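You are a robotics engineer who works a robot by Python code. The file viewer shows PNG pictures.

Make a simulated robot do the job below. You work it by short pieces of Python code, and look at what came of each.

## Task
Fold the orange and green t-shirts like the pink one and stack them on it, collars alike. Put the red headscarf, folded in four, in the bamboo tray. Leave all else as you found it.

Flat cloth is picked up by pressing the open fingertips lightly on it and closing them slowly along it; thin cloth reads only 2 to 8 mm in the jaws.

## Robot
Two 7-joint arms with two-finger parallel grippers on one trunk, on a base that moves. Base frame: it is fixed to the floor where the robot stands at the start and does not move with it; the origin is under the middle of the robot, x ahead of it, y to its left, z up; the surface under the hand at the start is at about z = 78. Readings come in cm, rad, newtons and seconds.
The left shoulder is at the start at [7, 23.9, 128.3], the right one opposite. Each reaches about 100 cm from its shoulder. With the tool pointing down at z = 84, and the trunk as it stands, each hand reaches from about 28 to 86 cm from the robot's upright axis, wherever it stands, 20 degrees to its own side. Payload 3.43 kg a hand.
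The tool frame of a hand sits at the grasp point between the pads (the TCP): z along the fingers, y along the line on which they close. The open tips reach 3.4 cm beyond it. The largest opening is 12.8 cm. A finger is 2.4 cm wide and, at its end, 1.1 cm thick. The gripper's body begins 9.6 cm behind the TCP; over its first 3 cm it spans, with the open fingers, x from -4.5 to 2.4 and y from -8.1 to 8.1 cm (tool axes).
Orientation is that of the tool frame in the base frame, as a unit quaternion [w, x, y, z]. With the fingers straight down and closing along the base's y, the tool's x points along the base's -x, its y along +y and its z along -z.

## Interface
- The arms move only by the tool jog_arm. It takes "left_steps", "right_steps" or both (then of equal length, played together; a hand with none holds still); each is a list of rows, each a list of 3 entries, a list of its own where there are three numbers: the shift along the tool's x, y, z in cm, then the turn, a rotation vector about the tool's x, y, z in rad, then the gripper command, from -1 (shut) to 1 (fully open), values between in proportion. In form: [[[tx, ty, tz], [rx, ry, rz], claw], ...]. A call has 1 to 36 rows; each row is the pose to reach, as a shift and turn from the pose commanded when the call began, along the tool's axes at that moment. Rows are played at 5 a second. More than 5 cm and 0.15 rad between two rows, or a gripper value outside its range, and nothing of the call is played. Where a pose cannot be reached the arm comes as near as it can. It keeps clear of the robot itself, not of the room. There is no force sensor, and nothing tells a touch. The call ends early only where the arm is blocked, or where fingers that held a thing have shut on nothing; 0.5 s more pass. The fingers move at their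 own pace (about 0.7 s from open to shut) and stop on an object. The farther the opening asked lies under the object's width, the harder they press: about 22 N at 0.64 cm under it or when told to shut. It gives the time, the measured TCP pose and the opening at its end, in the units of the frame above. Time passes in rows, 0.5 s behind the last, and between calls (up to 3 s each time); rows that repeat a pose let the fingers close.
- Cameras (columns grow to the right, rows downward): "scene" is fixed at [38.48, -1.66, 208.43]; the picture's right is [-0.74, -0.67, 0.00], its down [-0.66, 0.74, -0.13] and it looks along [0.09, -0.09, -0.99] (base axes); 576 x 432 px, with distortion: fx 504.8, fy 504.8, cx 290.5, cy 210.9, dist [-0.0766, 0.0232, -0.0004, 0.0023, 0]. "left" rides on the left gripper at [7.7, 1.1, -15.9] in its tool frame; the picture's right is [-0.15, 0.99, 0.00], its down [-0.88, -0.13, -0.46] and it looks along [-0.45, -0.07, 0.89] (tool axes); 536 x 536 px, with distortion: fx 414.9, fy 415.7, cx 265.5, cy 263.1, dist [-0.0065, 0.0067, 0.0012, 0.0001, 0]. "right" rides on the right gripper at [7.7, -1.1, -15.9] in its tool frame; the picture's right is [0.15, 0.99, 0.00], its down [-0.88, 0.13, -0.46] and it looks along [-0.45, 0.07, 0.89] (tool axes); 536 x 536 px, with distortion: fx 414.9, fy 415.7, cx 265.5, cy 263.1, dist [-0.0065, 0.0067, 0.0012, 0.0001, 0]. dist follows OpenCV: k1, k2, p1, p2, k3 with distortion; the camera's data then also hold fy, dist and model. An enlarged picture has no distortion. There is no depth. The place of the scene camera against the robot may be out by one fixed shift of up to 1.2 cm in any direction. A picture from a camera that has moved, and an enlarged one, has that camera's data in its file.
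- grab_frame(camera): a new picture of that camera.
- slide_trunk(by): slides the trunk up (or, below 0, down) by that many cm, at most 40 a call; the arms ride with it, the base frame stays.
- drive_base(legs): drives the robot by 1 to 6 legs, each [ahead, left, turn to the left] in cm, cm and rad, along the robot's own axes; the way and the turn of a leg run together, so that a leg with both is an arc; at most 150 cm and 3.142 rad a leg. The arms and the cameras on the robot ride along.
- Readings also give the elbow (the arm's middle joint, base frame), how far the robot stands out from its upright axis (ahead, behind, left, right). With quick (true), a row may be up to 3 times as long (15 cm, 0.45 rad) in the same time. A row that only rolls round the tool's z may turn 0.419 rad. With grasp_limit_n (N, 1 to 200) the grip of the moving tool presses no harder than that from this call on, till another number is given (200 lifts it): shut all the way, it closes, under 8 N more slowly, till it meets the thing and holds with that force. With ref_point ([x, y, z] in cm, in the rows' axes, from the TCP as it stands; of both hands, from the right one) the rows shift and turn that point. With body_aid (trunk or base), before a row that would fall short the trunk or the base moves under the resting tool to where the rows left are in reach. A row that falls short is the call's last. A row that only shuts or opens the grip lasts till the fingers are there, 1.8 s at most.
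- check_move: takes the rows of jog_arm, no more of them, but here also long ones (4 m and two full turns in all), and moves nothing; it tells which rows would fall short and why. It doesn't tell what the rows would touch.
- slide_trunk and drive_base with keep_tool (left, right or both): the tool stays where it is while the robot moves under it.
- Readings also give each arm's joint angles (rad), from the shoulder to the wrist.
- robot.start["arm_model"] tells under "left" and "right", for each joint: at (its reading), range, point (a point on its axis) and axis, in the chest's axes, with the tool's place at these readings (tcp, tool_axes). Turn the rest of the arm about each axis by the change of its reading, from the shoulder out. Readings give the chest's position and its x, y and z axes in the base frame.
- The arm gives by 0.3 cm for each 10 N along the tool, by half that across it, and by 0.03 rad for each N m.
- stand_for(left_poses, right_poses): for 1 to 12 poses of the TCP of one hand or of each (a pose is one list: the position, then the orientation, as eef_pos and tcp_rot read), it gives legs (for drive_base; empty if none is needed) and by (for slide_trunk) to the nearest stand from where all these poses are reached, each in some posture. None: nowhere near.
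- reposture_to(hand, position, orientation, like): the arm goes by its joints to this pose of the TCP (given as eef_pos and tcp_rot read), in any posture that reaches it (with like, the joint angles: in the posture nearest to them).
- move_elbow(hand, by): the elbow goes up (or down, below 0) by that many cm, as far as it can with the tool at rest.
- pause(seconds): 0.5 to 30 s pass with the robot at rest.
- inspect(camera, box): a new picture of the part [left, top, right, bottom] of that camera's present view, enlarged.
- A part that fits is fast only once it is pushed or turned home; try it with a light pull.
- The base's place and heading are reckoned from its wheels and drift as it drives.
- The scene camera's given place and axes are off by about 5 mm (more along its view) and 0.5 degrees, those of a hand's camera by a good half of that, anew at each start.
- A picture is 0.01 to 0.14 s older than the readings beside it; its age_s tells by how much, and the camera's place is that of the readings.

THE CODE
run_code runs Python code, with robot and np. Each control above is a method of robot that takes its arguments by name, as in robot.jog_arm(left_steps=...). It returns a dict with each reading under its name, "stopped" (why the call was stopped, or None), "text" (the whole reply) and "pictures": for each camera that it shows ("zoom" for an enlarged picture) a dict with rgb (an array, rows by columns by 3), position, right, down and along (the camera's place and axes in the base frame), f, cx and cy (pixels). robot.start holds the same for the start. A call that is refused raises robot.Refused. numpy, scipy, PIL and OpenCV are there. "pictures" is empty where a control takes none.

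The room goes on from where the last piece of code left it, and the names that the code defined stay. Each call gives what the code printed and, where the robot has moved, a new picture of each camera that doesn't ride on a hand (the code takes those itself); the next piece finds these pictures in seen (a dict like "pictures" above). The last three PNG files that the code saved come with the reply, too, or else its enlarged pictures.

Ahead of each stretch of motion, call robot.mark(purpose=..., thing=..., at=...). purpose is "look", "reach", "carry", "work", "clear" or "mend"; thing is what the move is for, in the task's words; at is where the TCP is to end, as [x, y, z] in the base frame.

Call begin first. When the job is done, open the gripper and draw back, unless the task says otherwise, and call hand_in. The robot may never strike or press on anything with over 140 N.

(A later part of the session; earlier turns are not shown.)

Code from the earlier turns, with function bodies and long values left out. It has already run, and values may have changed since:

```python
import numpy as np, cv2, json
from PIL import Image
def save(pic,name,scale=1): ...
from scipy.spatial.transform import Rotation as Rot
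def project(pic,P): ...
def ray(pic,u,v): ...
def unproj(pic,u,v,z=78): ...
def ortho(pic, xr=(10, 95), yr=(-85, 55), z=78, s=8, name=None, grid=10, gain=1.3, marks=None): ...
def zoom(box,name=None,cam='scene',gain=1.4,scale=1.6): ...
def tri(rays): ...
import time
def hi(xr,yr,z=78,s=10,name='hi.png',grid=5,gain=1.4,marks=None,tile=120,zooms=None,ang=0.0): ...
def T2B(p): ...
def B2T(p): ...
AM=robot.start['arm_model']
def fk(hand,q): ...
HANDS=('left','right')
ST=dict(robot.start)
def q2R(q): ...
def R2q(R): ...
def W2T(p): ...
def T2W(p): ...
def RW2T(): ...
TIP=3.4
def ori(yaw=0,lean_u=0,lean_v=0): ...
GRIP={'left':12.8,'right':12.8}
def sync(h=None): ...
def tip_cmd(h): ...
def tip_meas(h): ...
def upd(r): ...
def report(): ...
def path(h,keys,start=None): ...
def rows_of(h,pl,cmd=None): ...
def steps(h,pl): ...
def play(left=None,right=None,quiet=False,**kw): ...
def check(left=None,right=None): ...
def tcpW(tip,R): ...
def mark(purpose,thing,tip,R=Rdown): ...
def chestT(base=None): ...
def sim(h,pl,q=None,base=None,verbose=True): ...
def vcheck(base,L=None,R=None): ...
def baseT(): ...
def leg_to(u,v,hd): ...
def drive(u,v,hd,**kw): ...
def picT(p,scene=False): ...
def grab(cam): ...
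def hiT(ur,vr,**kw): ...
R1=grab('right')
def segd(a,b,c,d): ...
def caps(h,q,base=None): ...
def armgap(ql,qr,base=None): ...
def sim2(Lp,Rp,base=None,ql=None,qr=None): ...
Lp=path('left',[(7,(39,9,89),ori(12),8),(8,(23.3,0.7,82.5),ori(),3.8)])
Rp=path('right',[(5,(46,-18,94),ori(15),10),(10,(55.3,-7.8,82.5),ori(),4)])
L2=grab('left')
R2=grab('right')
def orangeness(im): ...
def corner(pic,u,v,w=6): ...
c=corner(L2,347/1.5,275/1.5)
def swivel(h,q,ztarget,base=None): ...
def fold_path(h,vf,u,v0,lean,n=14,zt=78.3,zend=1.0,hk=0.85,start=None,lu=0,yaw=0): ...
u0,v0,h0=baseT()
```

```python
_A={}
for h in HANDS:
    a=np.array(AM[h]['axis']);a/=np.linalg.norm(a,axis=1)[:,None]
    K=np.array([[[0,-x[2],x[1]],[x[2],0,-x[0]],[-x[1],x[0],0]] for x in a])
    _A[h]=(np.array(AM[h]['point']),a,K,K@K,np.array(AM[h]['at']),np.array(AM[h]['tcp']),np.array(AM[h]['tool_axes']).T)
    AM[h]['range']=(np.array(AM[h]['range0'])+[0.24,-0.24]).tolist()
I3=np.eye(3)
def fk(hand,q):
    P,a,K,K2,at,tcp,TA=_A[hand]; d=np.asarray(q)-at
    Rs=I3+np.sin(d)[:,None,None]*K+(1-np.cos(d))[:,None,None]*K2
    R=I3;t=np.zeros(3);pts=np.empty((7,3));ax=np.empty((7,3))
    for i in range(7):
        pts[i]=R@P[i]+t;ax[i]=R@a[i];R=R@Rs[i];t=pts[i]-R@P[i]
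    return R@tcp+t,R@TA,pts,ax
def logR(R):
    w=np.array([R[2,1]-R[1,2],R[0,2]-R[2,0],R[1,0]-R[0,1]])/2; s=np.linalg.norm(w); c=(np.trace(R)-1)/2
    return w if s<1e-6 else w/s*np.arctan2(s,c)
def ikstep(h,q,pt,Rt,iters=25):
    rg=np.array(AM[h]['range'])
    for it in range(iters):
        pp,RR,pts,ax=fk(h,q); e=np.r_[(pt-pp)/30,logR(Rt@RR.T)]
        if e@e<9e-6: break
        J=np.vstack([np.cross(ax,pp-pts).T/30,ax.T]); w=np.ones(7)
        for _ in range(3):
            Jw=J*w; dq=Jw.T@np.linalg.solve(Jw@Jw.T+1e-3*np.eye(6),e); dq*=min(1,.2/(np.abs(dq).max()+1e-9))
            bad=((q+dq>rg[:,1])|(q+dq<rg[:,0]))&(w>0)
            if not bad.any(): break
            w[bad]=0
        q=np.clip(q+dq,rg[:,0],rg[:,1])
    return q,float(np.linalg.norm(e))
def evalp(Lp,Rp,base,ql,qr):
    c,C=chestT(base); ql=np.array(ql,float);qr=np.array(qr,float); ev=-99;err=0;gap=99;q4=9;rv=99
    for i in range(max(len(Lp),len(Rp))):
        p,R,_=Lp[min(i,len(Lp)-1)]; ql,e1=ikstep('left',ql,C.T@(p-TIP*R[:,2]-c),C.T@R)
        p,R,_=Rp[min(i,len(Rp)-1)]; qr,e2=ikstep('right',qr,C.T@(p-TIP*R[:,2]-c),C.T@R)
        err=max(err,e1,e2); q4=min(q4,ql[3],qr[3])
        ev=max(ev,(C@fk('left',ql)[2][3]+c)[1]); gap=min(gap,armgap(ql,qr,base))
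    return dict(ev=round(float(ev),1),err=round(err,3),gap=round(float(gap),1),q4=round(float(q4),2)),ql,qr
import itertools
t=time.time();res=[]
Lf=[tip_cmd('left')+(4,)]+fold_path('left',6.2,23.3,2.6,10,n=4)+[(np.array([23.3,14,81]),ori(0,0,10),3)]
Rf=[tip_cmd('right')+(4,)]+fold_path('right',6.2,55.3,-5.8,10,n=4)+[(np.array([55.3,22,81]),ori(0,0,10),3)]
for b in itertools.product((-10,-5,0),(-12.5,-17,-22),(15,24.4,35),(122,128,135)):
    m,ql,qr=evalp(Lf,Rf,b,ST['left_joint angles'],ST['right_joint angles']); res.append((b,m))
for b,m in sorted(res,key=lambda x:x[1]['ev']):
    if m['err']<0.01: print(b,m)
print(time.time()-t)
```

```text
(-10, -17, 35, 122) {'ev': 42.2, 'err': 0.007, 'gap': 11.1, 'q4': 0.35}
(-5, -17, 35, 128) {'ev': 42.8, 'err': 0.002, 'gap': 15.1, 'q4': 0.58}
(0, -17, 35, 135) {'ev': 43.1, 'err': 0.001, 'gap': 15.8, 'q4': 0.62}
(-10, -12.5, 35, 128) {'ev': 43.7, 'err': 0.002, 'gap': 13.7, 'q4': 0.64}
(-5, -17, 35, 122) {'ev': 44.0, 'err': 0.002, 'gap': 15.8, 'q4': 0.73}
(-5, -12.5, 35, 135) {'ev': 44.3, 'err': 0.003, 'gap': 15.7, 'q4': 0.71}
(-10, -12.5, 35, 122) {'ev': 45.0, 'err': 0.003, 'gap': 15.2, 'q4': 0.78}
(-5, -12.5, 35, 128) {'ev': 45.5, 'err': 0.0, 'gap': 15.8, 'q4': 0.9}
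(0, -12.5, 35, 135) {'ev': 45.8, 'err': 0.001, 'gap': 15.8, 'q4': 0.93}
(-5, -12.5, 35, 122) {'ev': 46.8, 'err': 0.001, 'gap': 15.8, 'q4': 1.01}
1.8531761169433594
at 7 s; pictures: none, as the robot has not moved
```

```python
def swiv(h,q,amt):
    """move along the null space; amt>0 raises the elbow"""
    q=np.array(q,float); rg=np.array(AM[h]['range']); p0,R0_,_,_=fk(h,q)
    for i in range(int(abs(amt)/0.06)):
        pp,RR,pts,ax=fk(h,q); J=np.vstack([np.cross(ax,pp-pts).T/30,ax.T]); n=np.linalg.svd(J)[2][-1]
        dz=(fk(h,q+1e-3*n)[2][3]-pts[3])[2]; n*=np.sign(dz*amt)
        q2=q+0.06*n+np.linalg.pinv(J)@np.r_[(p0-pp)/30,logR(R0_@RR.T)]
        if ((q2<rg[:,0])|(q2>rg[:,1])).any(): break
        q=q2
    return q
def solve_at(h,q,pose,base):
    c,C=chestT(base); p,R=pose[:2]; return ikstep(h,np.array(q,float),C.T@(p-TIP*R[:,2]-c),C.T@R,60)[0]
res=[];t=time.time()
u0,v0,h0=baseT()
for b,luL,luR,sw,lean in itertools.product([(u0,v0,h0,z) for z in (128.2,134,140)]+[(-5,-17,24.4,z) for z in (128.2,134,140)],(0,-15),(0,-15,-25),(0,-1),(0,15)):
    Lf=[(np.array([23.3,0.7,82]),ori(0,luL),4)]+fold_path('left',6.2,23.3,2.6,lean,n=4,lu=luL)+[(np.array([23.3,13,81]),ori(0,luL,lean),3)]
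    Rf=[(np.array([55.3,-7.8,82]),ori(0,luR),4)]+fold_path('right',6.2,55.3,-5.8,0,n=4,lu=luR)+[(np.array([55.3,21,81]),ori(0,luR,0),3)]
    ql=swiv('left',solve_at('left',ST['left_joint angles'],Lf[0],b),sw)
    m,ql,qr=evalp(Lf,Rf,b,ql,ST['right_joint angles']); res.append((np.round(b,1),luL,luR,sw,lean,m))
for r in sorted(res,key=lambda x:x[-1]['ev']):
    if r[-1]['err']<0.01 and r[-1]['ev']<41: print(r)
print(time.time()-t)
```

```text
(array([ -9.9, -12.5,  24.4, 140. ]), -15, -15, -1, 0, {'ev': 36.3, 'err': 0.002, 'gap': 14.4, 'q4': 0.59})
(array([ -9.9, -12.5,  24.4, 140. ]), -15, -25, -1, 0, {'ev': 36.3, 'err': 0.002, 'gap': 12.6, 'q4': 0.77})
(array([ -9.9, -12.5,  24.4, 140. ]), 0, -15, -1, 0, {'ev': 38.0, 'err': 0.002, 'gap': 7.8, 'q4': 0.59})
(array([ -9.9, -12.5,  24.4, 140. ]), 0, -25, -1, 0, {'ev': 38.0, 'err': 0.002, 'gap': 5.8, 'q4': 0.77})
(array([ -9.9, -12.5,  24.4, 140. ]), -15, -15, -1, 15, {'ev': 39.6, 'err': 0.002, 'gap': 15.2, 'q4': 0.59})
(array([ -9.9, -12.5,  24.4, 140. ]), -15, -25, -1, 15, {'ev': 39.6, 'err': 0.002, 'gap': 12.0, 'q4': 0.77})
(array([ -9.9, -12.5,  24.4, 140. ]), 0, -15, -1, 15, {'ev': 40.8, 'err': 0.001, 'gap': 10.5, 'q4': 0.59})
(array([ -9.9, -12.5,  24.4, 140. ]), 0, -25, -1, 15, {'ev': 40.8, 'err': 0.002, 'gap': 7.6, 'q4': 0.77})
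2.929492950439453
at 7 s; pictures: none, as the robot has not moved
```

```python
QL0=np.array([0.85,0.2,-0.6,1.3,0.8,-1.6,0.3]);QR0=np.array(ST['right_joint angles'])
def search(Lf,Rf,bases,swl=(0,),swr=(0,),n=8,ql0=QL0,qr0=QR0,gapmin=3,key=None):
    res=[]
    for b in bases:
        qa=solve_at('left',ql0,Lf[0],b);qb=solve_at('right',qr0,Rf[0],b)
        for a in swl:
            for c in swr:
                m,ql,qr=evalp(Lf,Rf,b,swiv('left',qa,a),swiv('right',qb,c))
                if m['err']<0.01 and m['gap']>gapmin and m['q4']>0.4: res.append((b,a,c,m))
    res.sort(key=key or (lambda x:x[-1]['ev']))
    for r in res[:n]: print(r)
    print(len(res),'ok')
t=time.time()
print('right fold')
Lf=[(np.array([23.3,0.7,82]),ori(),4)]+fold_path('left',6.2,23.3,2.6,0,n=3)+[(np.array([23.3,13,81]),ori(),3)]
Rf=[(np.array([55.3,-7.8,82]),ori(),4)]+fold_path('right',6.2,55.3,-5.8,0,n=3)+[(np.array([55.3,21,81]),ori(),3)]
search(Lf,Rf,list(itertools.product((-10,-5,0),(-12,-7),(25,35),(136,141,145))),swl=(-1.5,))
print('left fold a')
Lf=[(np.array([55.3,38.3,82]),ori(),4)]+fold_path('left',24.5,55.3,36.5,0,n=3)+[(np.array([55.3,9.5,81]),ori(),3)]
Rf=[(np.array([23.3,30,82]),ori(),4)]+fold_path('right',24.5,23.3,28.1,0,n=3)+[(np.array([23.3,18,81]),ori(),3)]
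search(Lf,Rf,list(itertools.product((-12,-6,0),(-12,-6,0),(15,25,35),(120,130,140))),swl=(0,1),swr=(0,))
print('left fold b')
search(Rf,Lf,list(itertools.product((-6,0),(-6,0,5),(25,35,45),(138,145))),swl=(-2,),swr=(0,))
print(time.time()-t)
```

```text
right fold
((-10, -7, 35, 145), -1.5, 0, {'ev': 30.9, 'err': 0.003, 'gap': 14.0, 'q4': 0.74})
((-5, -12, 35, 145), -1.5, 0, {'ev': 31.6, 'err': 0.002, 'gap': 15.5, 'q4': 0.72})
((-10, -12, 35, 141), -1.5, 0, {'ev': 33.8, 'err': 0.001, 'gap': 13.2, 'q4': 0.61})
((0, -12, 35, 145), -1.5, 0, {'ev': 34.6, 'err': 0.0, 'gap': 16.3, 'q4': 0.94})
((-5, -7, 35, 145), -1.5, 0, {'ev': 34.8, 'err': 0.002, 'gap': 16.3, 'q4': 0.98})
((-10, -7, 35, 141), -1.5, 0, {'ev': 36.5, 'err': 0.002, 'gap': 14.9, 'q4': 0.9})
((-5, -12, 35, 141), -1.5, 0, {'ev': 36.5, 'err': 0.002, 'gap': 16.3, 'q4': 0.89})
((0, -12, 25, 145), -1.5, 0, {'ev': 36.8, 'err': 0.002, 'gap': 15.3, 'q4': 0.62})
30 ok
left fold a
((0, 0, 25, 140), 1, 0, {'ev': 48.5, 'err': 0.003, 'gap': 3.9, 'q4': 1.06})
((0, 0, 25, 130), 1, 0, {'ev': 52.4, 'err': 0.002, 'gap': 3.1, 'q4': 1.29})
2 ok
left fold b
((0, -6, 45, 145), -2, 0, {'ev': 32.9, 'err': 0.003, 'gap': 16.3, 'q4': 0.6})
((-6, 0, 45, 145), -2, 0, {'ev': 36.6, 'err': 0.003, 'gap': 16.1, 'q4': 0.73})
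((0, 0, 45, 145), -2, 0, {'ev': 38.2, 'err': 0.003, 'gap': 16.3, 'q4': 0.98})
((0, 0, 35, 145), -2, 0, {'ev': 40.2, 'err': 0.003, 'gap': 16.3, 'q4': 0.67})
((-6, 5, 45, 145), -2, 0, {'ev': 40.9, 'err': 0.003, 'gap': 16.3, 'q4': 1.0})
((-6, -6, 45, 138), -2, 0, {'ev': 41.5, 'err': 0.002, 'gap': 15.3, 'q4': 0.61})
((0, -6, 45, 138), -2, 0, {'ev': 42.8, 'err': 0.003, 'gap': 16.3, 'q4': 0.88})
((0, 5, 45, 145), -2, 0, {'ev': 43.0, 'err': 0.003, 'gap': 16.3, 'q4': 1.19})
22 ok
4.184449195861816
at 7 s; pictures: none, as the robot has not moved
```

```python
def A(*p): return np.array(p,float)
Lf=[(A(23.3,0.7,82),ori(),4)]+fold_path('left',6.2,23.3,2.6,10,n=3)+[(A(23.3,13,81),ori(0,0,10),3),(A(23.3,22,85),ori(),3),(A(23.3,30,79),ori(),4)]+fold_path('left',24.5,23.3,28.1,-15,n=3)+[(A(23.3,18,81),ori(0,0,-15),3)]
Rf=[(A(55.3,-7.8,82),ori(),4)]+fold_path('right',6.2,55.3,-5.8,15,n=3)+[(A(55.3,21,81),ori(0,0,15),3),(A(55.3,30,85),ori(),3),(A(55.3,38.3,78),ori(),4)]+fold_path('right',24.5,55.3,36.5,-15,n=3)+[(A(55.3,9.5,81),ori(0,0,-15),3)]
B=list(itertools.product((-6,-3,0,3),(-10,-7,-4,-1),(35,42,50),(142,145.5)))
search(Lf,Rf,B,swl=(-2,),n=14)
print('with hem')
Lh=[(A(25,22,79),ori(),3),(A(35,22,92),ori(),3),(A(45,22,97),ori(),3),(A(55,22,92),ori(),3),(A(64,22,81),ori(0,-10),3)]
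Rh=[(A(25,9,79),ori(),3),(A(35,9,92),ori(),3),(A(45,9,97),ori(),3),(A(55,9,92),ori(),3),(A(64,9,81),ori(0,-10),3)]
search(Lh,Rh,list(itertools.product((-6,-3,0,3),(-10,-4,2),(0,15,30,42),(135,145.5))),swl=(-2,),n=14,gapmin=0)
```

```text
((-3, -4, 50, 145.5), -2, 0, {'ev': 39.5, 'err': 0.002, 'gap': 15.8, 'q4': 0.54})
((3, -7, 50, 145.5), -2, 0, {'ev': 41.4, 'err': 0.003, 'gap': 16.1, 'q4': 0.61})
((-3, -1, 50, 145.5), -2, 0, {'ev': 41.5, 'err': 0.002, 'gap': 16.1, 'q4': 0.77})
((0, -4, 50, 145.5), -2, 0, {'ev': 42.0, 'err': 0.002, 'gap': 16.1, 'q4': 0.7})
((-3, -7, 50, 142), -2, 0, {'ev': 42.5, 'err': 0.002, 'gap': 15.4, 'q4': 0.48})
((-6, -4, 50, 142), -2, 0, {'ev': 42.8, 'err': 0.001, 'gap': 15.2, 'q4': 0.58})
((3, -10, 50, 142), -2, 0, {'ev': 42.9, 'err': 0.003, 'gap': 16.1, 'q4': 0.53})
((3, -4, 50, 145.5), -2, 0, {'ev': 43.8, 'err': 0.002, 'gap': 16.1, 'q4': 0.82})
((0, -1, 50, 145.5), -2, 0, {'ev': 44.0, 'err': 0.002, 'gap': 16.1, 'q4': 0.88})
((0, -7, 50, 142), -2, 0, {'ev': 44.3, 'err': 0.002, 'gap': 16.1, 'q4': 0.66})
((-3, -4, 50, 142), -2, 0, {'ev': 44.7, 'err': 0.002, 'gap': 16.1, 'q4': 0.74})
((3, -7, 50, 142), -2, 0, {'ev': 45.7, 'err': 0.001, 'gap': 16.1, 'q4': 0.79})
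((0, -4, 50, 142), -2, 0, {'ev': 46.4, 'err': 0.002, 'gap': 16.1, 'q4': 0.86})
((3, -1, 50, 145.5), -2, 0, {'ev': 46.5, 'err': 0.002, 'gap': 16.1, 'q4': 0.98})
30 ok
with hem
0 ok
at 7 s; pictures: none, as the robot has not moved
```

```python
def elb(h,q,base): c,C=chestT(base); return (C@fk(h,q)[2][3]+c).round(1)
u0,v0,h0=baseT()
for tgt in [(-1,-7,47),(-3,-6,48),(-2,-6,45)]:
    ql=np.array(ST['left_joint angles']);qr=np.array(ST['right_joint angles'])
    for z in np.linspace(128.2,145.2,6):
        b=(u0,v0,h0,z); ql=solve_at('left',ql,tip_cmd('left'),b);qr=solve_at('right',qr,tip_cmd('right'),b)
    print('trunk up',elb('left',ql,b),ql.round(2),elb('right',qr,b))
    ql=swiv('left',ql,-2);print('elbow down',elb('left',ql,b),ql.round(2))
    for s in np.linspace(0,1,6):
        b=(u0+s*(tgt[0]-u0),v0+s*(tgt[1]-v0),h0+s*(tgt[2]-h0),145.2); ql=solve_at('left',ql,tip_cmd('left'),b);qr=solve_at('right',qr,tip_cmd('right'),b)
    print('driven',elb('left',ql,b),ql.round(2),elb('right',qr,b),qr.round(2))
    m,ql,qr=evalp(Lf[:5],Rf[:5],b,ql,qr);print('right fold',m,elb('left',ql,b),ql.round(2))
    m,ql2,qr2=evalp(Lf[5:],Rf[5:],b,ql,qr);print('left fold',m,elb('left',ql2,b),ql2.round(2))
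    ql=swiv('left',ql,-2)
    m,ql2,qr2=evalp(Lf[5:],Rf[5:],b,ql,qr);print('left fold, elbow lowered',m,elb('left',ql2,b),ql2.round(2),'\n')
```

```text
trunk up [ 10.8  31.5 115.9] [ 0.81  0.25 -1.74  1.81  0.77 -1.45  1.25] [ 40.9 -36.2 120.9]
elbow down [ -0.9  24.1 106.1] [ 0.37  0.2  -1.18  1.81  0.43 -1.76  0.81]
driven [ -0.4  24.5 105.9] [ 0.4   0.01 -1.56  1.79  0.42 -1.77  0.83] [ 55.7 -36.3 127.7] [ 0.5   1.14 -1.29  1.88 -2.24  1.06 -1.47]
right fold {'ev': 34.8, 'err': 0.0, 'gap': 16.3, 'q4': 1.07} [ -5.9  34.8 108.5] [ 0.5   0.26 -1.39  1.8   0.68 -1.53  0.58]
left fold {'ev': 41.2, 'err': 0.033, 'gap': 14.8, 'q4': 0.34} [  1.2  36.2 111.7] [ 0.68  0.16 -1.74  1.78  0.49 -1.72  0.9 ]
left fold, elbow lowered {'ev': 37.8, 'err': 0.033, 'gap': 14.8, 'q4': 0.34} [ -0.7  34.7 110. ] [ 0.6   0.17 -1.64  1.78  0.41 -1.76  0.82] 

trunk up [ 10.8  31.5 115.9] [ 0.81  0.25 -1.74  1.81  0.77 -1.45  1.25] [ 40.9 -36.2 120.9]
elbow down [ -0.9  24.1 106.1] [ 0.37  0.2  -1.18  1.81  0.43 -1.76  0.81]
driven [ -1.3  23.7 106.1] [ 0.4  -0.05 -1.55  1.72  0.41 -1.76  0.79] [ 54.2 -35.5 128.9] [ 0.49  1.18 -1.28  1.85 -2.2   1.01 -1.51]
right fold {'ev': 33.8, 'err': 0.0, 'gap': 16.3, 'q4': 1.07} [ -6.4  33.8 108. ] [ 0.49  0.19 -1.37  1.73  0.67 -1.55  0.55]
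left fold {'ev': 40.5, 'err': 0.028, 'gap': 14.3, 'q4': 0.34} [  0.4  35.5 111.5] [ 0.68  0.1  -1.72  1.72  0.49 -1.72  0.87]
left fold, elbow lowered {'ev': 38.0, 'err': 0.028, 'gap': 14.3, 'q4': 0.34} [ -1.7  33.7 109.5] [ 0.59  0.11 -1.61  1.72  0.4  -1.76  0.77] 

trunk up [ 10.8  31.5 115.9] [ 0.81  0.25 -1.74  1.81  0.77 -1.45  1.25] [ 40.9 -36.2 120.9]
elbow down [ -0.9  24.1 106.1] [ 0.37  0.2  -1.18  1.81  0.43 -1.76  0.81]
driven [1.000e-01 2.500e+01 1.059e+02] [ 0.4  -0.01 -1.55  1.77  0.41 -1.77  0.85] [ 54.  -36.5 127.4] [ 0.53  1.12 -1.29  1.85 -2.21  1.07 -1.53]
right fold {'ev': 35.5, 'err': 0.001, 'gap': 16.3, 'q4': 1.03} [ -5.4  35.5 108.3] [ 0.49  0.26 -1.38  1.79  0.67 -1.53  0.61]
left fold {'ev': 42.2, 'err': 0.043, 'gap': 14.2, 'q4': 0.3} [  1.8  36.7 111.5] [ 0.67  0.16 -1.72  1.77  0.49 -1.73  0.93]
left fold, elbow lowered {'ev': 39.3, 'err': 0.043, 'gap': 14.2, 'q4': 0.3} [  0.   35.4 109.9] [ 0.6   0.16 -1.64  1.77  0.42 -1.76  0.85]
at 7 s; pictures: none, as the robot has not moved
```

```python
def call(fn,**kw):
    r=getattr(robot,fn)(**kw); upd(r); sync(); 
    if r['stopped']: print('STOPPED',r['text'])
    report(); return r
mark('reach','orange t-shirt',(55.3,-7.8,82.5))
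r=call('slide_trunk',by=17,keep_tool='both')
r=call('move_elbow',hand='left',by=-10)
drive(-2,-5.5,49,keep_tool='both')
L3=grab('left');R3=grab('right')
ortho(L3,xr=(15,35),yr=(-10,10),s=35,name='o1.png',grid=1,z=78.3)
ortho(R3,xr=(43,63),yr=(-15,5),s=35,name='o2.png',grid=1,z=78.3)
```

```text
t 9.6 stopped None base [-12.17, -10.23, 0.225] chest z 145.2
left tip [23.25  0.69 82.53] err [0. 0. 0.] rot err 0.0 open 3.81 elbow [ 11.4  31.8 115.8] q [0.819, 0.243, -1.761, 1.84, 0.756, -1.456, 1.295]
right tip [55.17 -7.78 82.59] err [0. 0. 0.] rot err 0.0 open 4.0 elbow [ 41.5 -36.9 120.9] q [0.857, 0.56, -1.335, 1.351, -2.128, 1.286, -1.915]
t 11.4 stopped None base [-12.18, -10.23, 0.225] chest z 145.27
left tip [23.27  0.69 82.59] err [0. 0. 0.] rot err 0.0 open 3.81 elbow [ -1.   24.4 105.9] q [0.36, 0.201, -1.19, 1.838, 0.414, -1.77, 0.827]
right tip [55.17 -7.77 82.61] err [0. 0. 0.] rot err 0.0 open 4.0 elbow [ 41.5 -36.9 121. ] q [0.857, 0.557, -1.335, 1.346, -2.128, 1.286, -1.916]
t 15.4 stopped None base [-2.87, -4.53, 0.653] chest z 145.24
left tip [23.38  0.74 82.65] err [0. 0. 0.] rot err 0.0 open 3.81 elbow [ -2.6  22.2 104.7] q [0.305, -0.049, -1.511, 1.758, 0.305, -1.81, 0.73]
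right tip [55.29 -7.8  82.69] err [0. 0. 0.] rot err 0.0 open 4.0 elbow [ 56.2 -34.8 130.1] q [0.45, 1.23, -1.297, 1.927, -2.257, 0.991, -1.426]
baseT [-1.9 -5.  49. ]
at 15 s; pictures: scene, o1.png, o2.png
```

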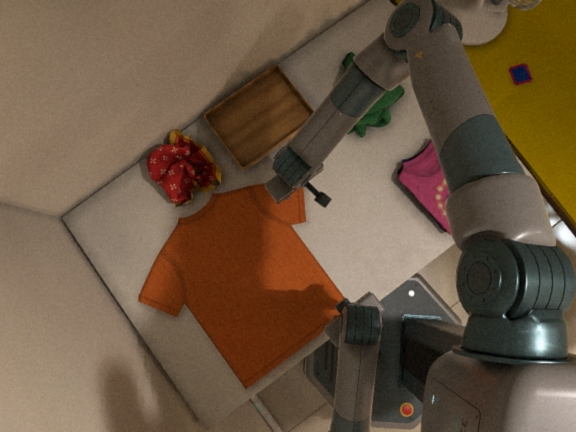

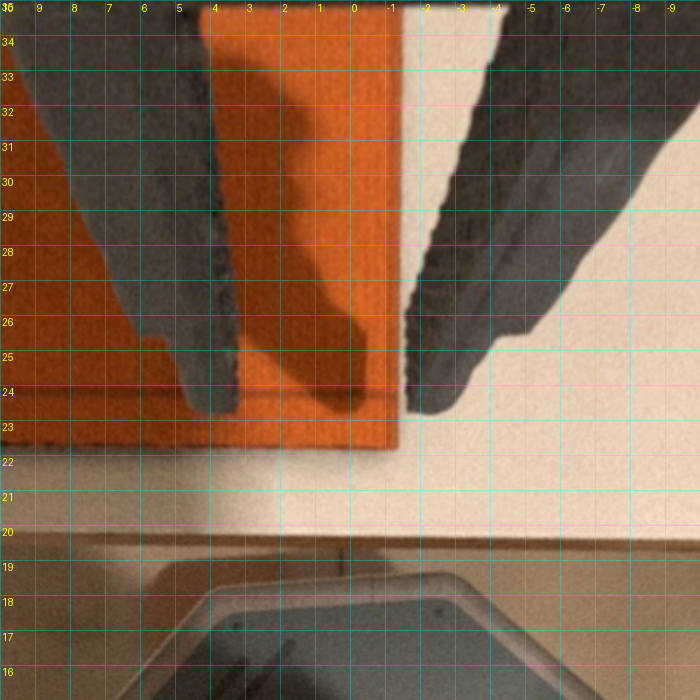

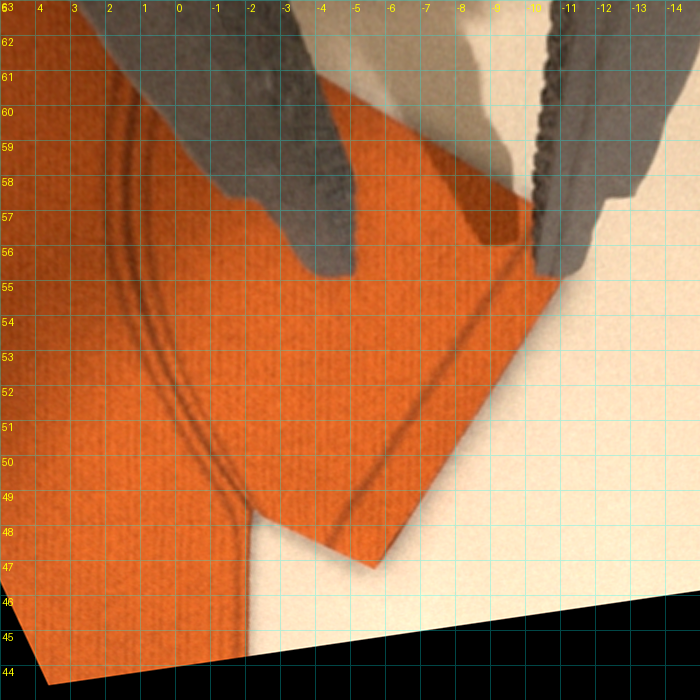

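```python
DANG=np.radians(0.6);OFF=np.array([-0.25,-0.35,0])
mark('reach','orange t-shirt',(55.2,-8,77.9))
Lp=path('left',[(4,(23.4,0.9,79.2),ori(),3.8),(4,(23.4,0.9,77.9),None,None)]);Rp=path('right',[(4,(55.2,-8,79.2),ori(),4),(4,(55.2,-8,77.9),None,None)])
play(Lp,Rp)
def hands(a='l.png',b='r.png',box=None,scale=1.5,gain=1.3):
    out=[]
    for cam in HANDS:
        p=grab(cam); out.append(p)
    im=np.hstack([np.clip(p['rgb'][:400].astype(float)*gain,0,255).astype(np.uint8) for p in out])
    I=Image.fromarray(im); I.resize((int(I.width*1.3),int(I.height*1.3)),Image.LANCZOS).save('hands.png'); return out
Lc,Rc=hands()
```

```text
extra {"left joints allow a turn about the tool's z of": [3.665, -1.222], "right joints allow a turn about the tool's z of": [5.585, -1.745]}
t 17.2 stopped None base [-2.88, -4.53, 0.653] chest z 145.29
left tip [23.38  0.88 78.21] err [-0.02 -0.02  0.31] rot err 0.003 open 3.81 elbow [ -3.6  21.5 104.5] q [0.291, -0.045, -1.522, 1.632, 0.286, -1.684, 0.689]
right tip [55.2  -8.04 78.23] err [-0.   -0.04  0.33] rot err 0.003 open 4.0 elbow [ 55.6 -33.5 127.5] q [0.412, 1.164, -1.311, 1.805, -2.281, 0.92, -1.447]
at 17 s; pictures: scene, hands.png
```

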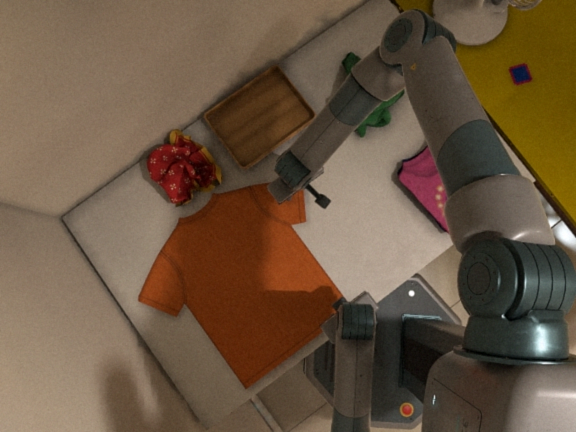

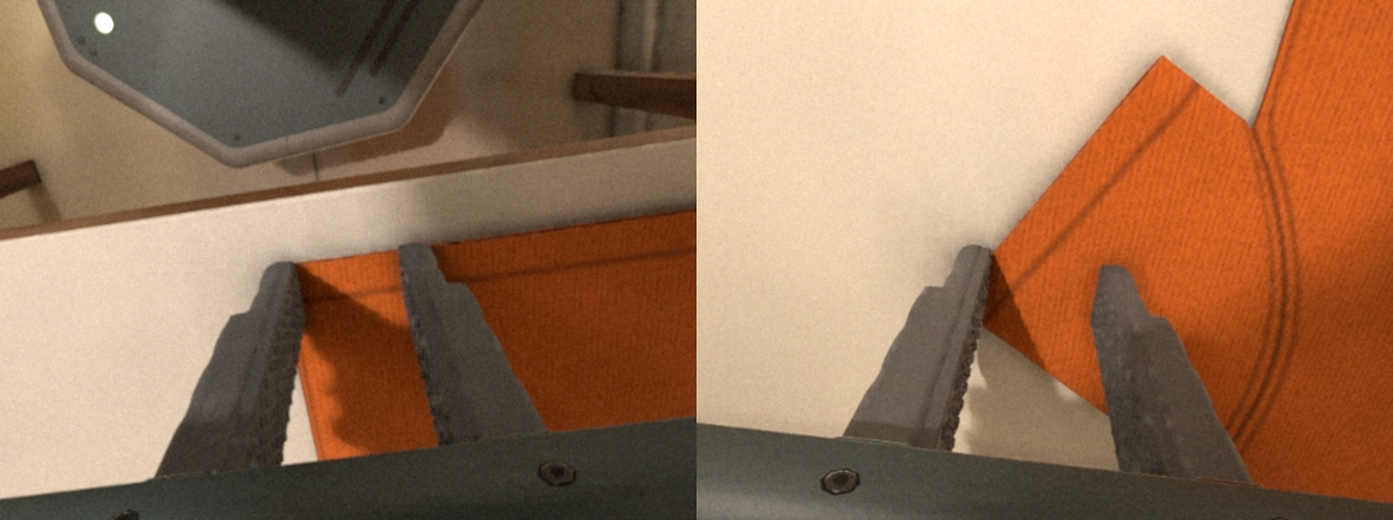

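```python
def pinch(h,dirv,n=8,gend=0.6,dz=0.05):
    """close while moving the centre along dirv so that the finger on that side stays still"""
    p,R=tip_cmd(h); g0=GRIP[h]; d=np.array([dirv[0],dirv[1],0.]); out=[]
    for i in range(1,n+1):
        g=g0+(gend-g0)*i/n; out.append((p+d*(g0-g)/2+[0,0,dz*i/n],R,g if i<n else 0))
    return out+[out[-1]]
mark('work','orange t-shirt',(55.2,-6.3,78))
play(pinch('left',(0,1)),pinch('right',(0,1)))
Lc,Rc=hands()
```

```text
extra {"left joints allow a turn about the tool's z of": [3.84, -1.396], "right joints allow a turn about the tool's z of": [5.411, -1.745]}
t 19.6 stopped None base [-2.88, -4.53, 0.653] chest z 145.25
left tip [23.44  2.32 78.22] err [ 0.04 -0.18  0.27] rot err 0.003 open 0.43 elbow [ -4.   22.6 104.6] q [0.305, -0.023, -1.504, 1.646, 0.304, -1.681, 0.672]
right tip [55.24 -6.42 78.23] err [ 0.04 -0.12  0.28] rot err 0.006 open 0.41 elbow [ 55.7 -32.6 126.7] q [0.429, 1.136, -1.304, 1.798, -2.285, 0.953, -1.438]
at 20 s; pictures: scene, hands.png
```

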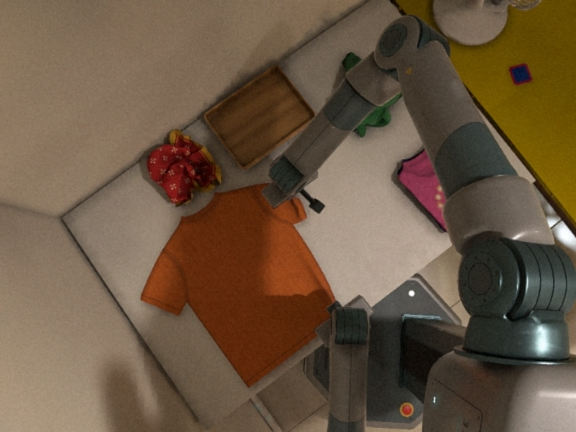

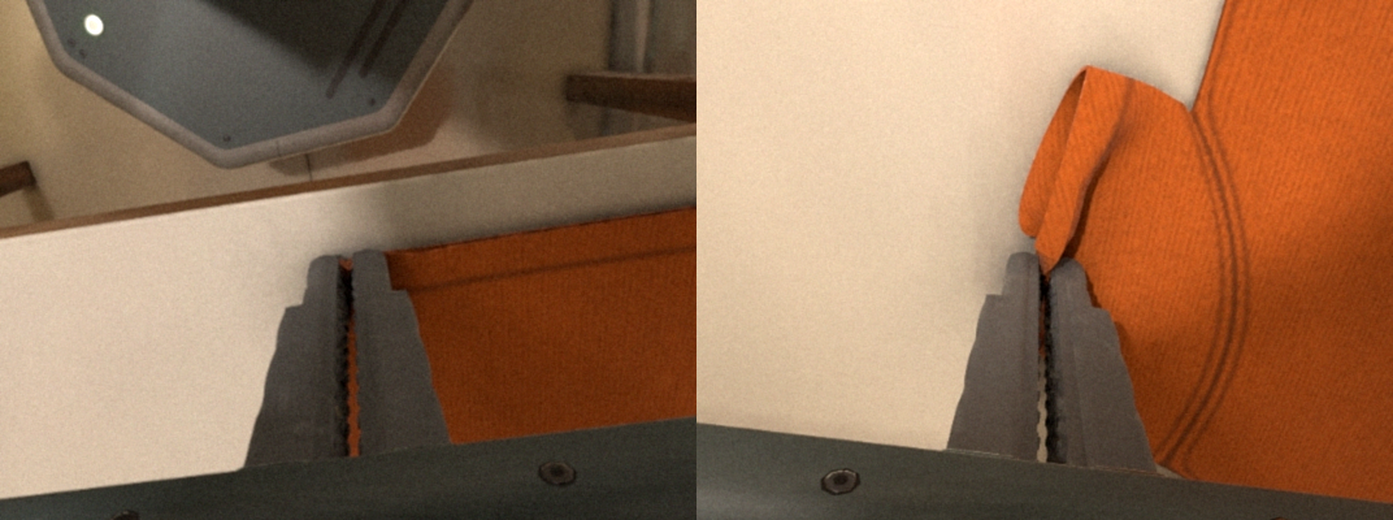

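```python
hiT((15,75),(-15,48),s=15,tile=140)
zoom([200,200,330,297],'z1.png',cam='left');zoom([200,100,400,250],'z2.png',cam='right')
```

```text
at 20 s; pictures: hi.png, z1.png, z2.png
```

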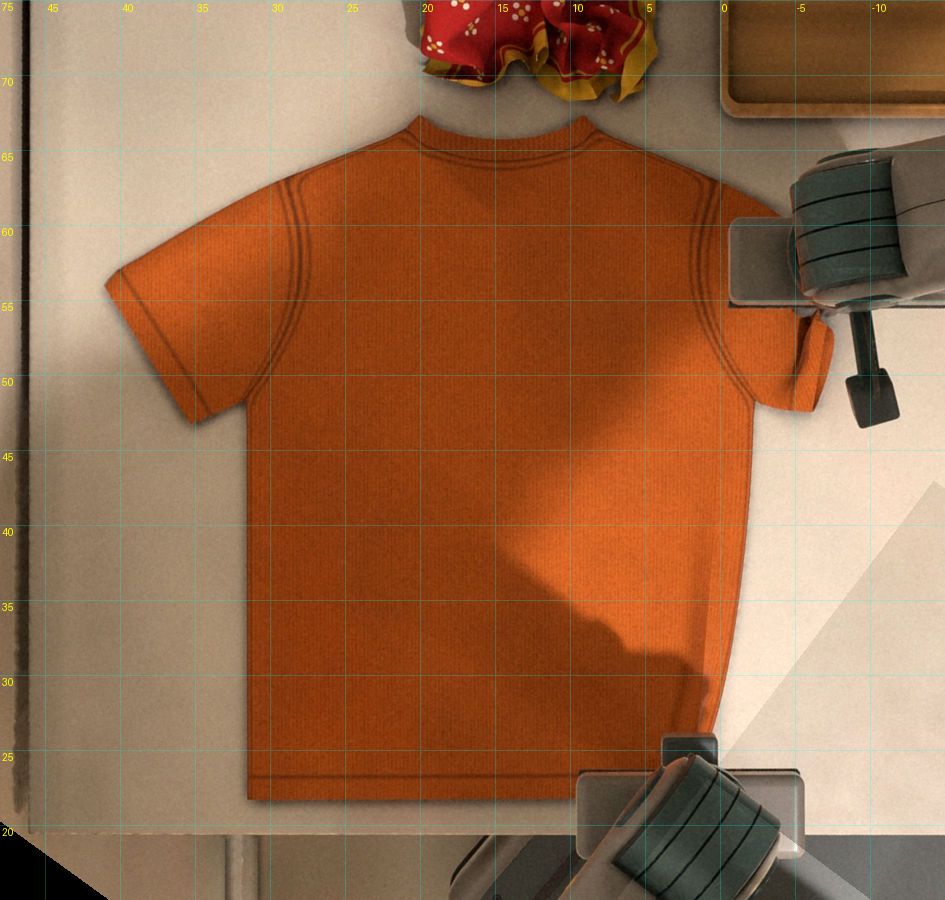

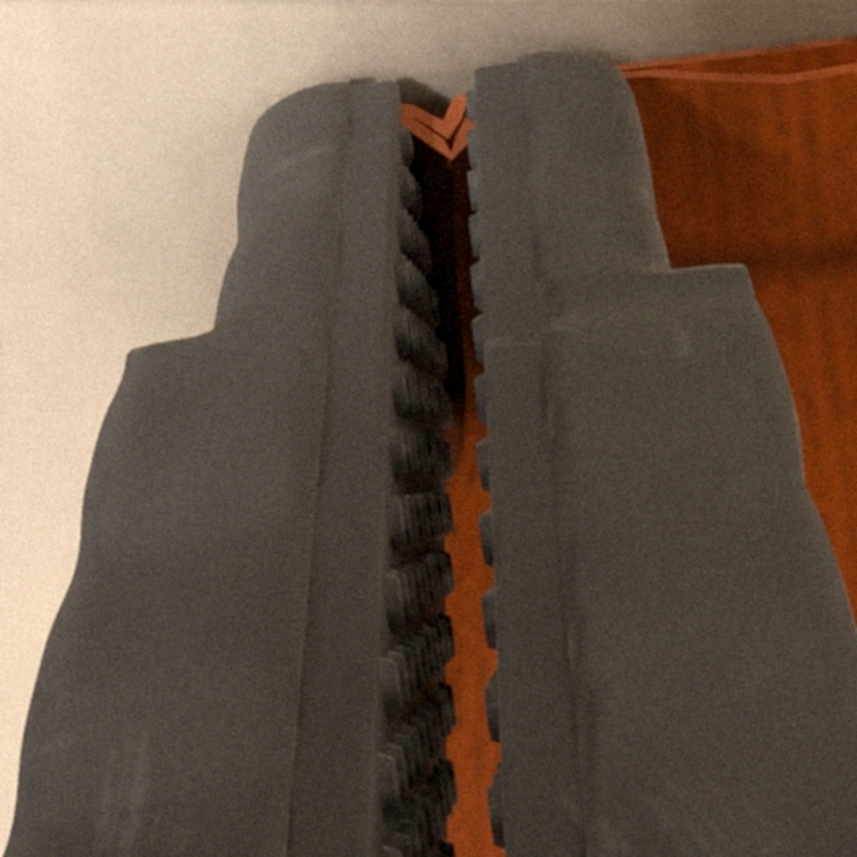

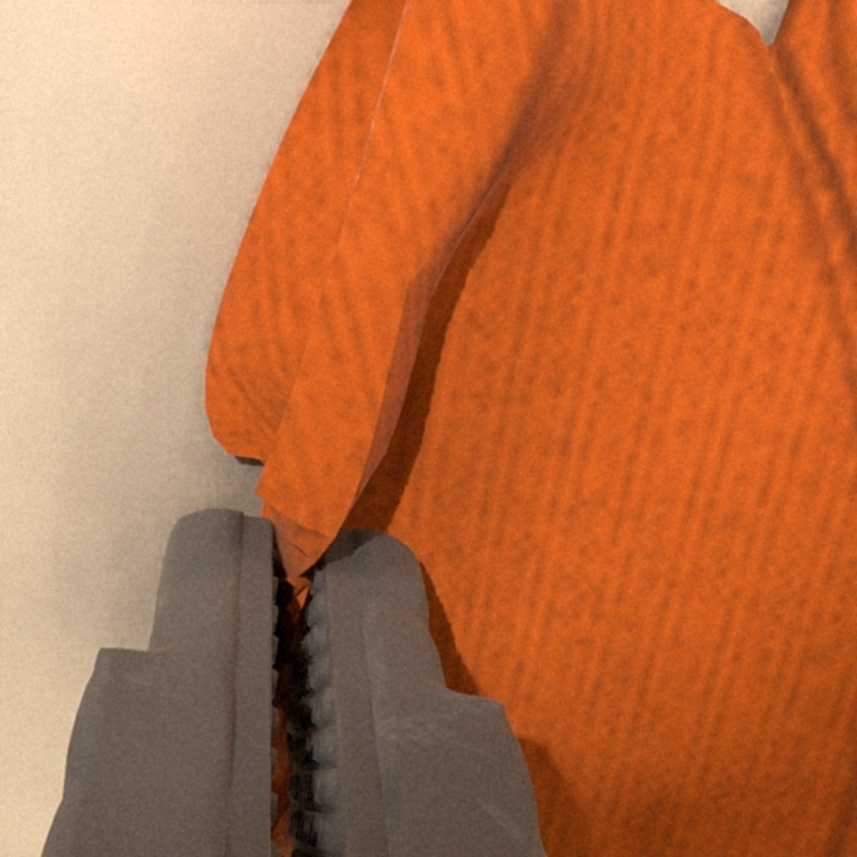

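```python
def arc(h,vend,lean,hgt,zend,n=14,uend=None,lu=0):
    p0,R0_=tip_cmd(h); out=[]
    uend=p0[0] if uend is None else uend
    for i in range(1,n+1):
        s=i/n; s=0.5*s+0.5*(3*s*s-2*s**3); a=np.pi*s; w=(1-np.cos(a))/2; w=0.75*w+0.25*s
        Rl=Rot.from_rotvec(np.radians([-lean*s,lu*s,0])).as_matrix()
        out.append((A(p0[0]+(uend-p0[0])*w,p0[1]+(vend-p0[1])*w,p0[2]+hgt*np.sin(a)+(zend-p0[2])*s),Rl@R0_,0))
    return out
Lp=arc('left',8.8,20,2.4,79.6,n=16);Rp=arc('right',17.4,20,9.5,79.6,n=16)
print(evalp(Lp,Rp,None,ST['left_joint angles'],ST['right_joint angles'])[0],steps('left',Lp),steps('right',Rp))
mark('work','orange t-shirt',(55.2,17.4,79.6))
play(Lp,Rp)
Lc,Rc=hands();hiT((15,75),(-15,48),s=15,tile=140)
```

```text
{'ev': 29.9, 'err': 0.003, 'gap': 15.6, 'q4': 1.15} (0.81, 0.027) (2.73, 0.027)
extra {"left joints allow a turn about the tool's z of": [4.363, -2.269], "right joints allow a turn about the tool's z of": [4.887, -1.571]}
t 23.2 stopped None base [-2.87, -4.53, 0.653] chest z 145.24
left tip [23.43  8.77 79.61] err [ 0.03 -0.03  0.01] rot err 0.002 open 0.41 elbow [ -8.2  30.1 105.6] q [0.363, 0.164, -1.272, 1.698, 0.71, -1.506, 0.415]
right tip [55.23 17.38 79.65] err [ 0.03 -0.02  0.05] rot err 0.005 open 0.38 elbow [ 53.1  -4.5 119.1] q [0.822, 0.492, -1.346, 1.194, -2.131, 1.545, -1.538]
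at 26 s; pictures: scene, hands.png, hi.png
```

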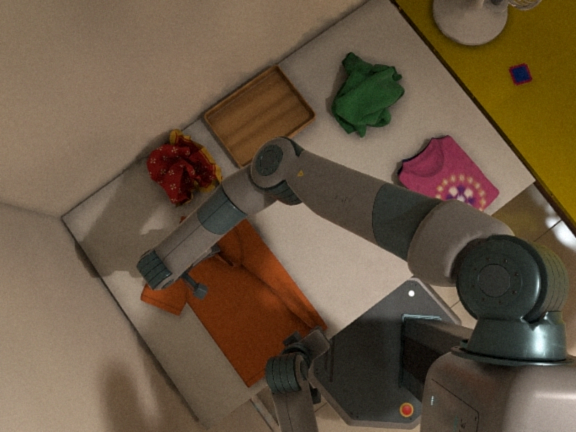

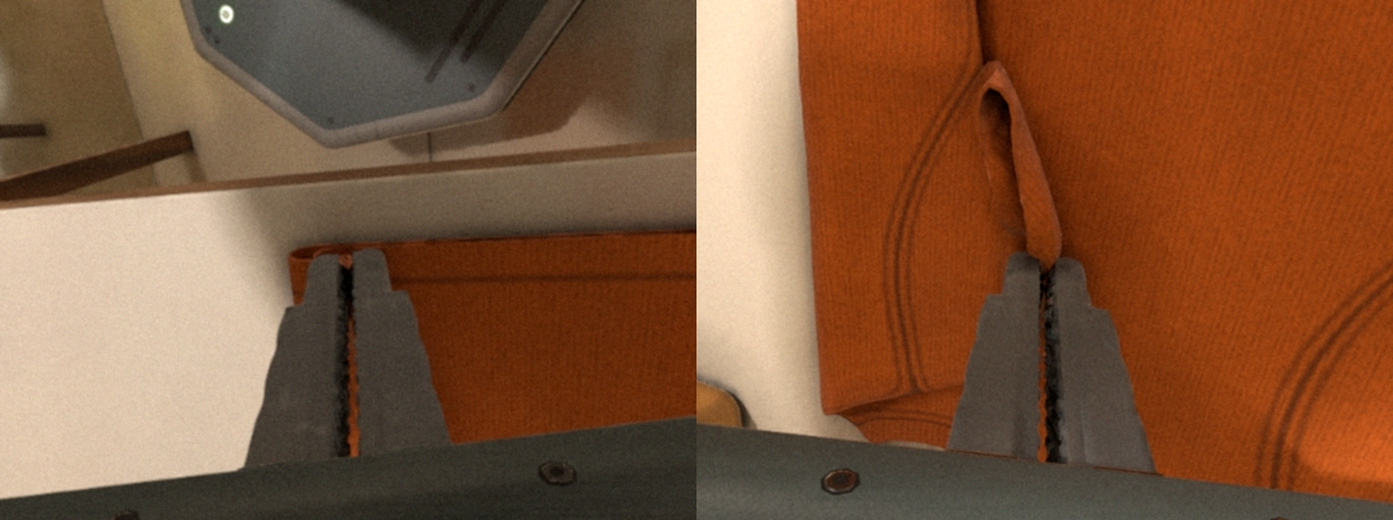

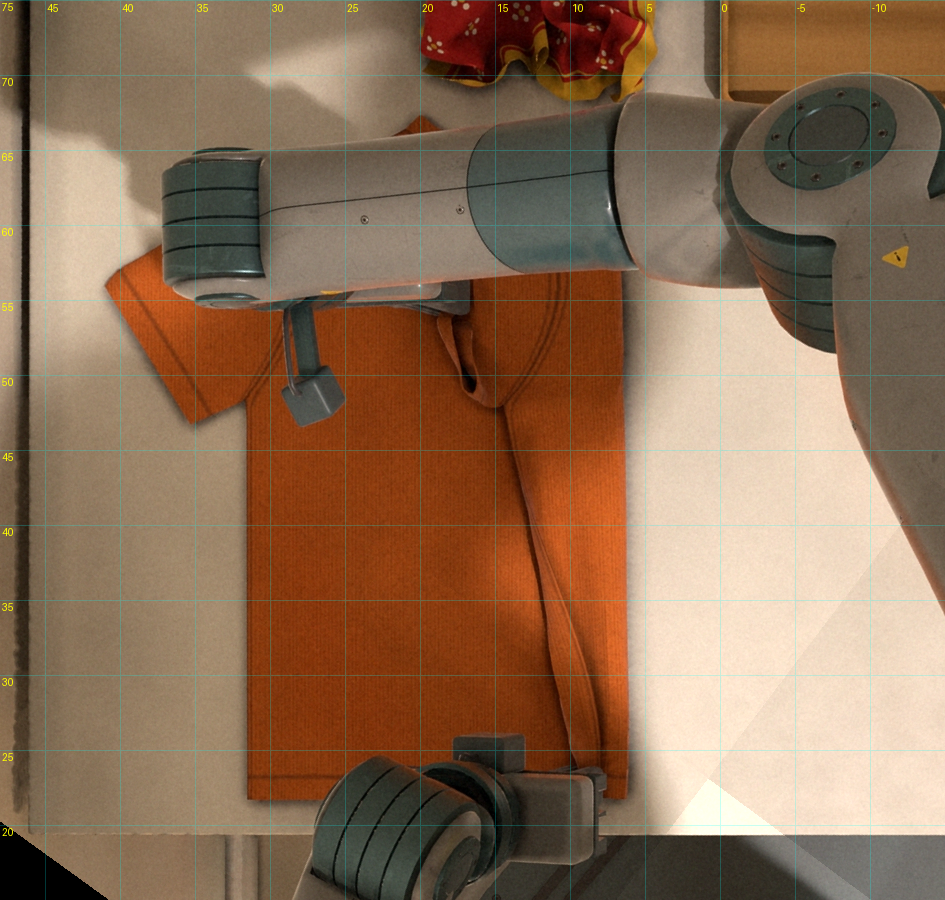

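```python
mark('clear','orange t-shirt',(55.2,18.2,80))
Lp=path('left',[(2,(23.4,8.3,79.5),None,0),(4,(23.4,9.6,79.7),None,3.2)]);Rp=path('right',[(2,(55.2,16.6,79.5),None,0),(4,(55.2,17.9,79.7),None,3.2)])
play(Lp,Rp)
Lc,Rc=hands();hiT((15,75),(-15,48),s=15,tile=140)
```

```text
extra {"left joints allow a turn about the tool's z of": [4.189, -2.443], "right joints allow a turn about the tool's z of": [4.887, -1.396]}
t 27.2 stopped None base [-2.87, -4.53, 0.653] chest z 145.24
left tip [23.44  9.58 79.7 ] err [ 0.04 -0.02 -0.  ] rot err 0.003 open 3.24 elbow [ -8.5  30.7 105.8] q [0.368, 0.176, -1.262, 1.7, 0.723, -1.503, 0.401]
right tip [55.16 17.92 79.65] err [-0.04  0.02 -0.05] rot err 0.004 open 3.21 elbow [ 53.   -4.  119.1] q [0.829, 0.48, -1.349, 1.176, -2.128, 1.543, -1.543]
at 27 s; pictures: scene, hands.png, hi.png
```

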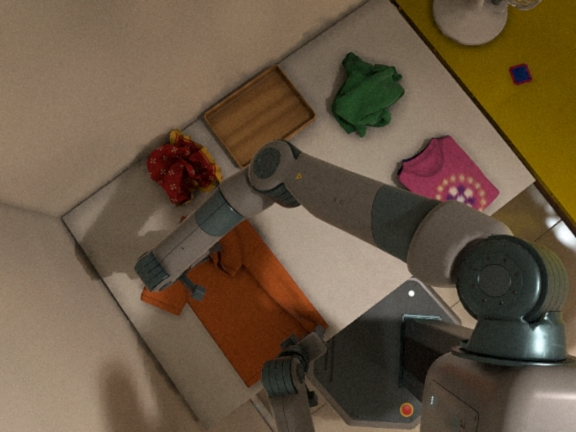

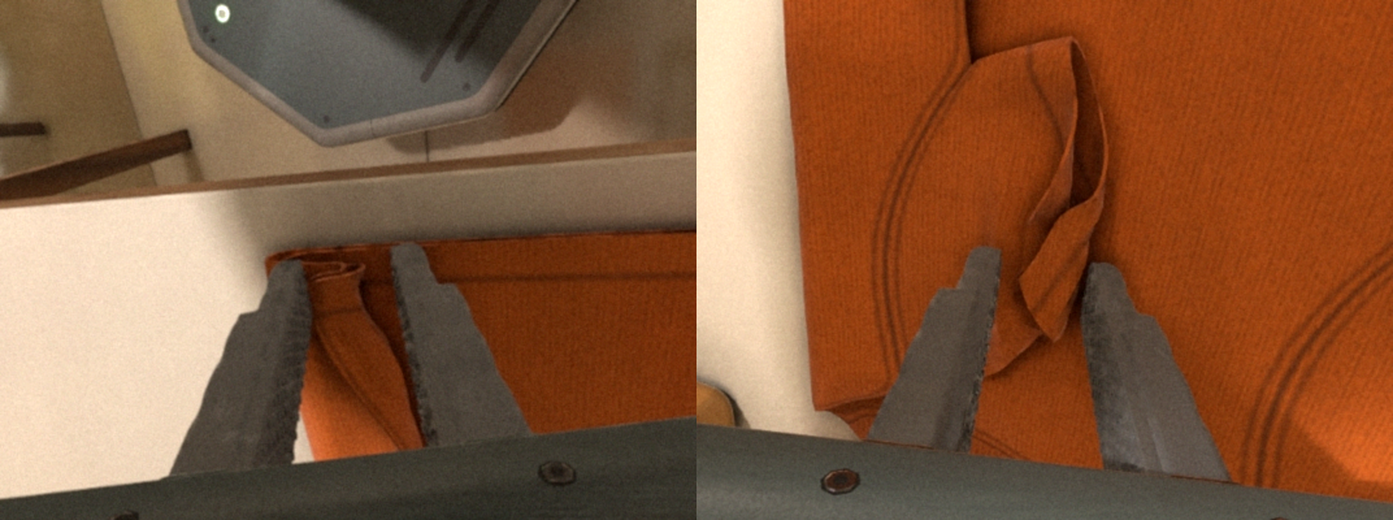

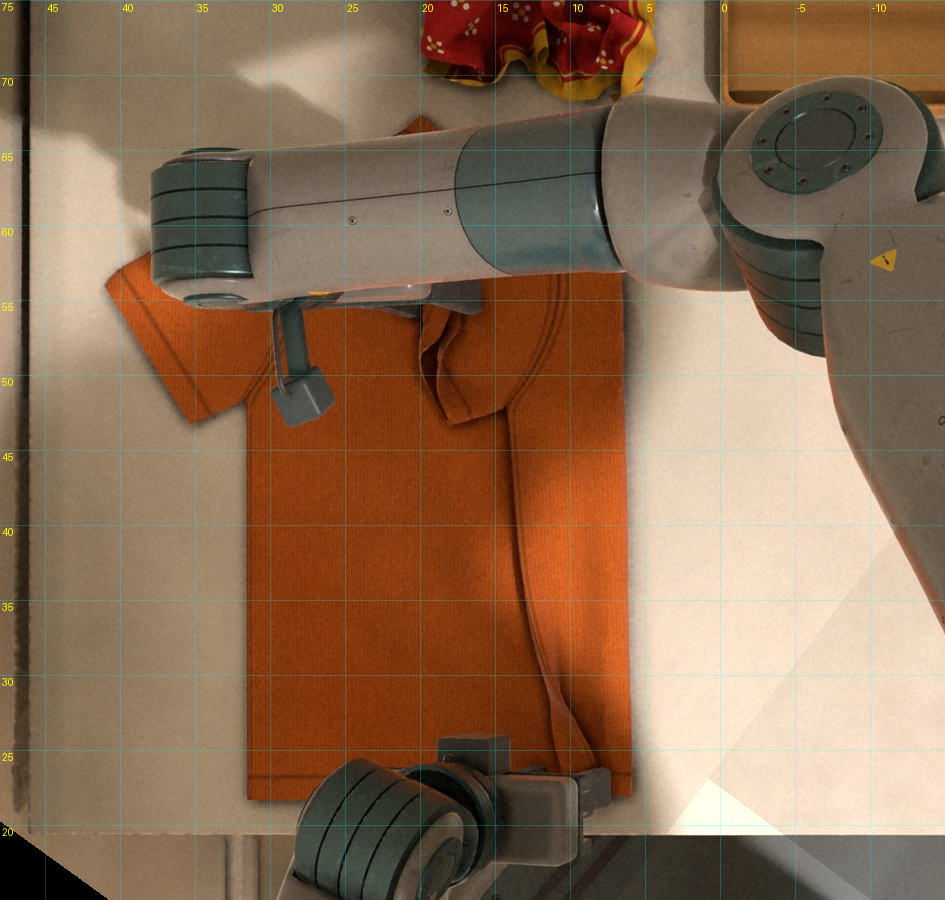

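```python
mark('work','orange t-shirt',(55.2,26.5,82))
Lp=path('left',[(4,(23.4,10.2,79.05),ori(),5),(7,(23.4,15.5,79.1),None,5),(3,(23.4,18.5,82),None,4.5)])
Rp=path('right',[(4,(55.2,18.5,79.05),ori(),5),(7,(55.2,24.5,79.1),None,5),(3,(55.2,27.5,82),None,4.5)])
print(evalp(Lp,Rp,None,ST['left_joint angles'],ST['right_joint angles'])[0],steps('left',Lp),steps('right',Rp))
play(Lp,Rp)
Lc,Rc=hands();hiT((15,75),(-15,48),s=15,tile=140)
```

```text
{'ev': 33.9, 'err': 0.001, 'gap': 16.9, 'q4': 1.24} (1.68, 0.087) (1.67, 0.087)
extra {"left joints allow a turn about the tool's z of": [4.363, -2.443], "right joints allow a turn about the tool's z of": [4.887, -1.571]}
t 30.9 stopped None base [-2.87, -4.53, 0.653] chest z 145.25
left tip [23.44 18.46 82.03] err [ 0.04 -0.04  0.03] rot err 0.002 open 4.46 elbow [ -6.8  33.8 107.5] q [0.466, 0.195, -1.347, 1.803, 0.499, -1.707, 0.525]
right tip [55.26 27.47 82.04] err [ 0.06 -0.03  0.04] rot err 0.004 open 4.4 elbow [ 53.8  -4.9 119.8] q [0.833, 0.51, -1.271, 1.279, -2.157, 1.306, -1.522]
at 31 s; pictures: scene, hands.png, hi.png
```

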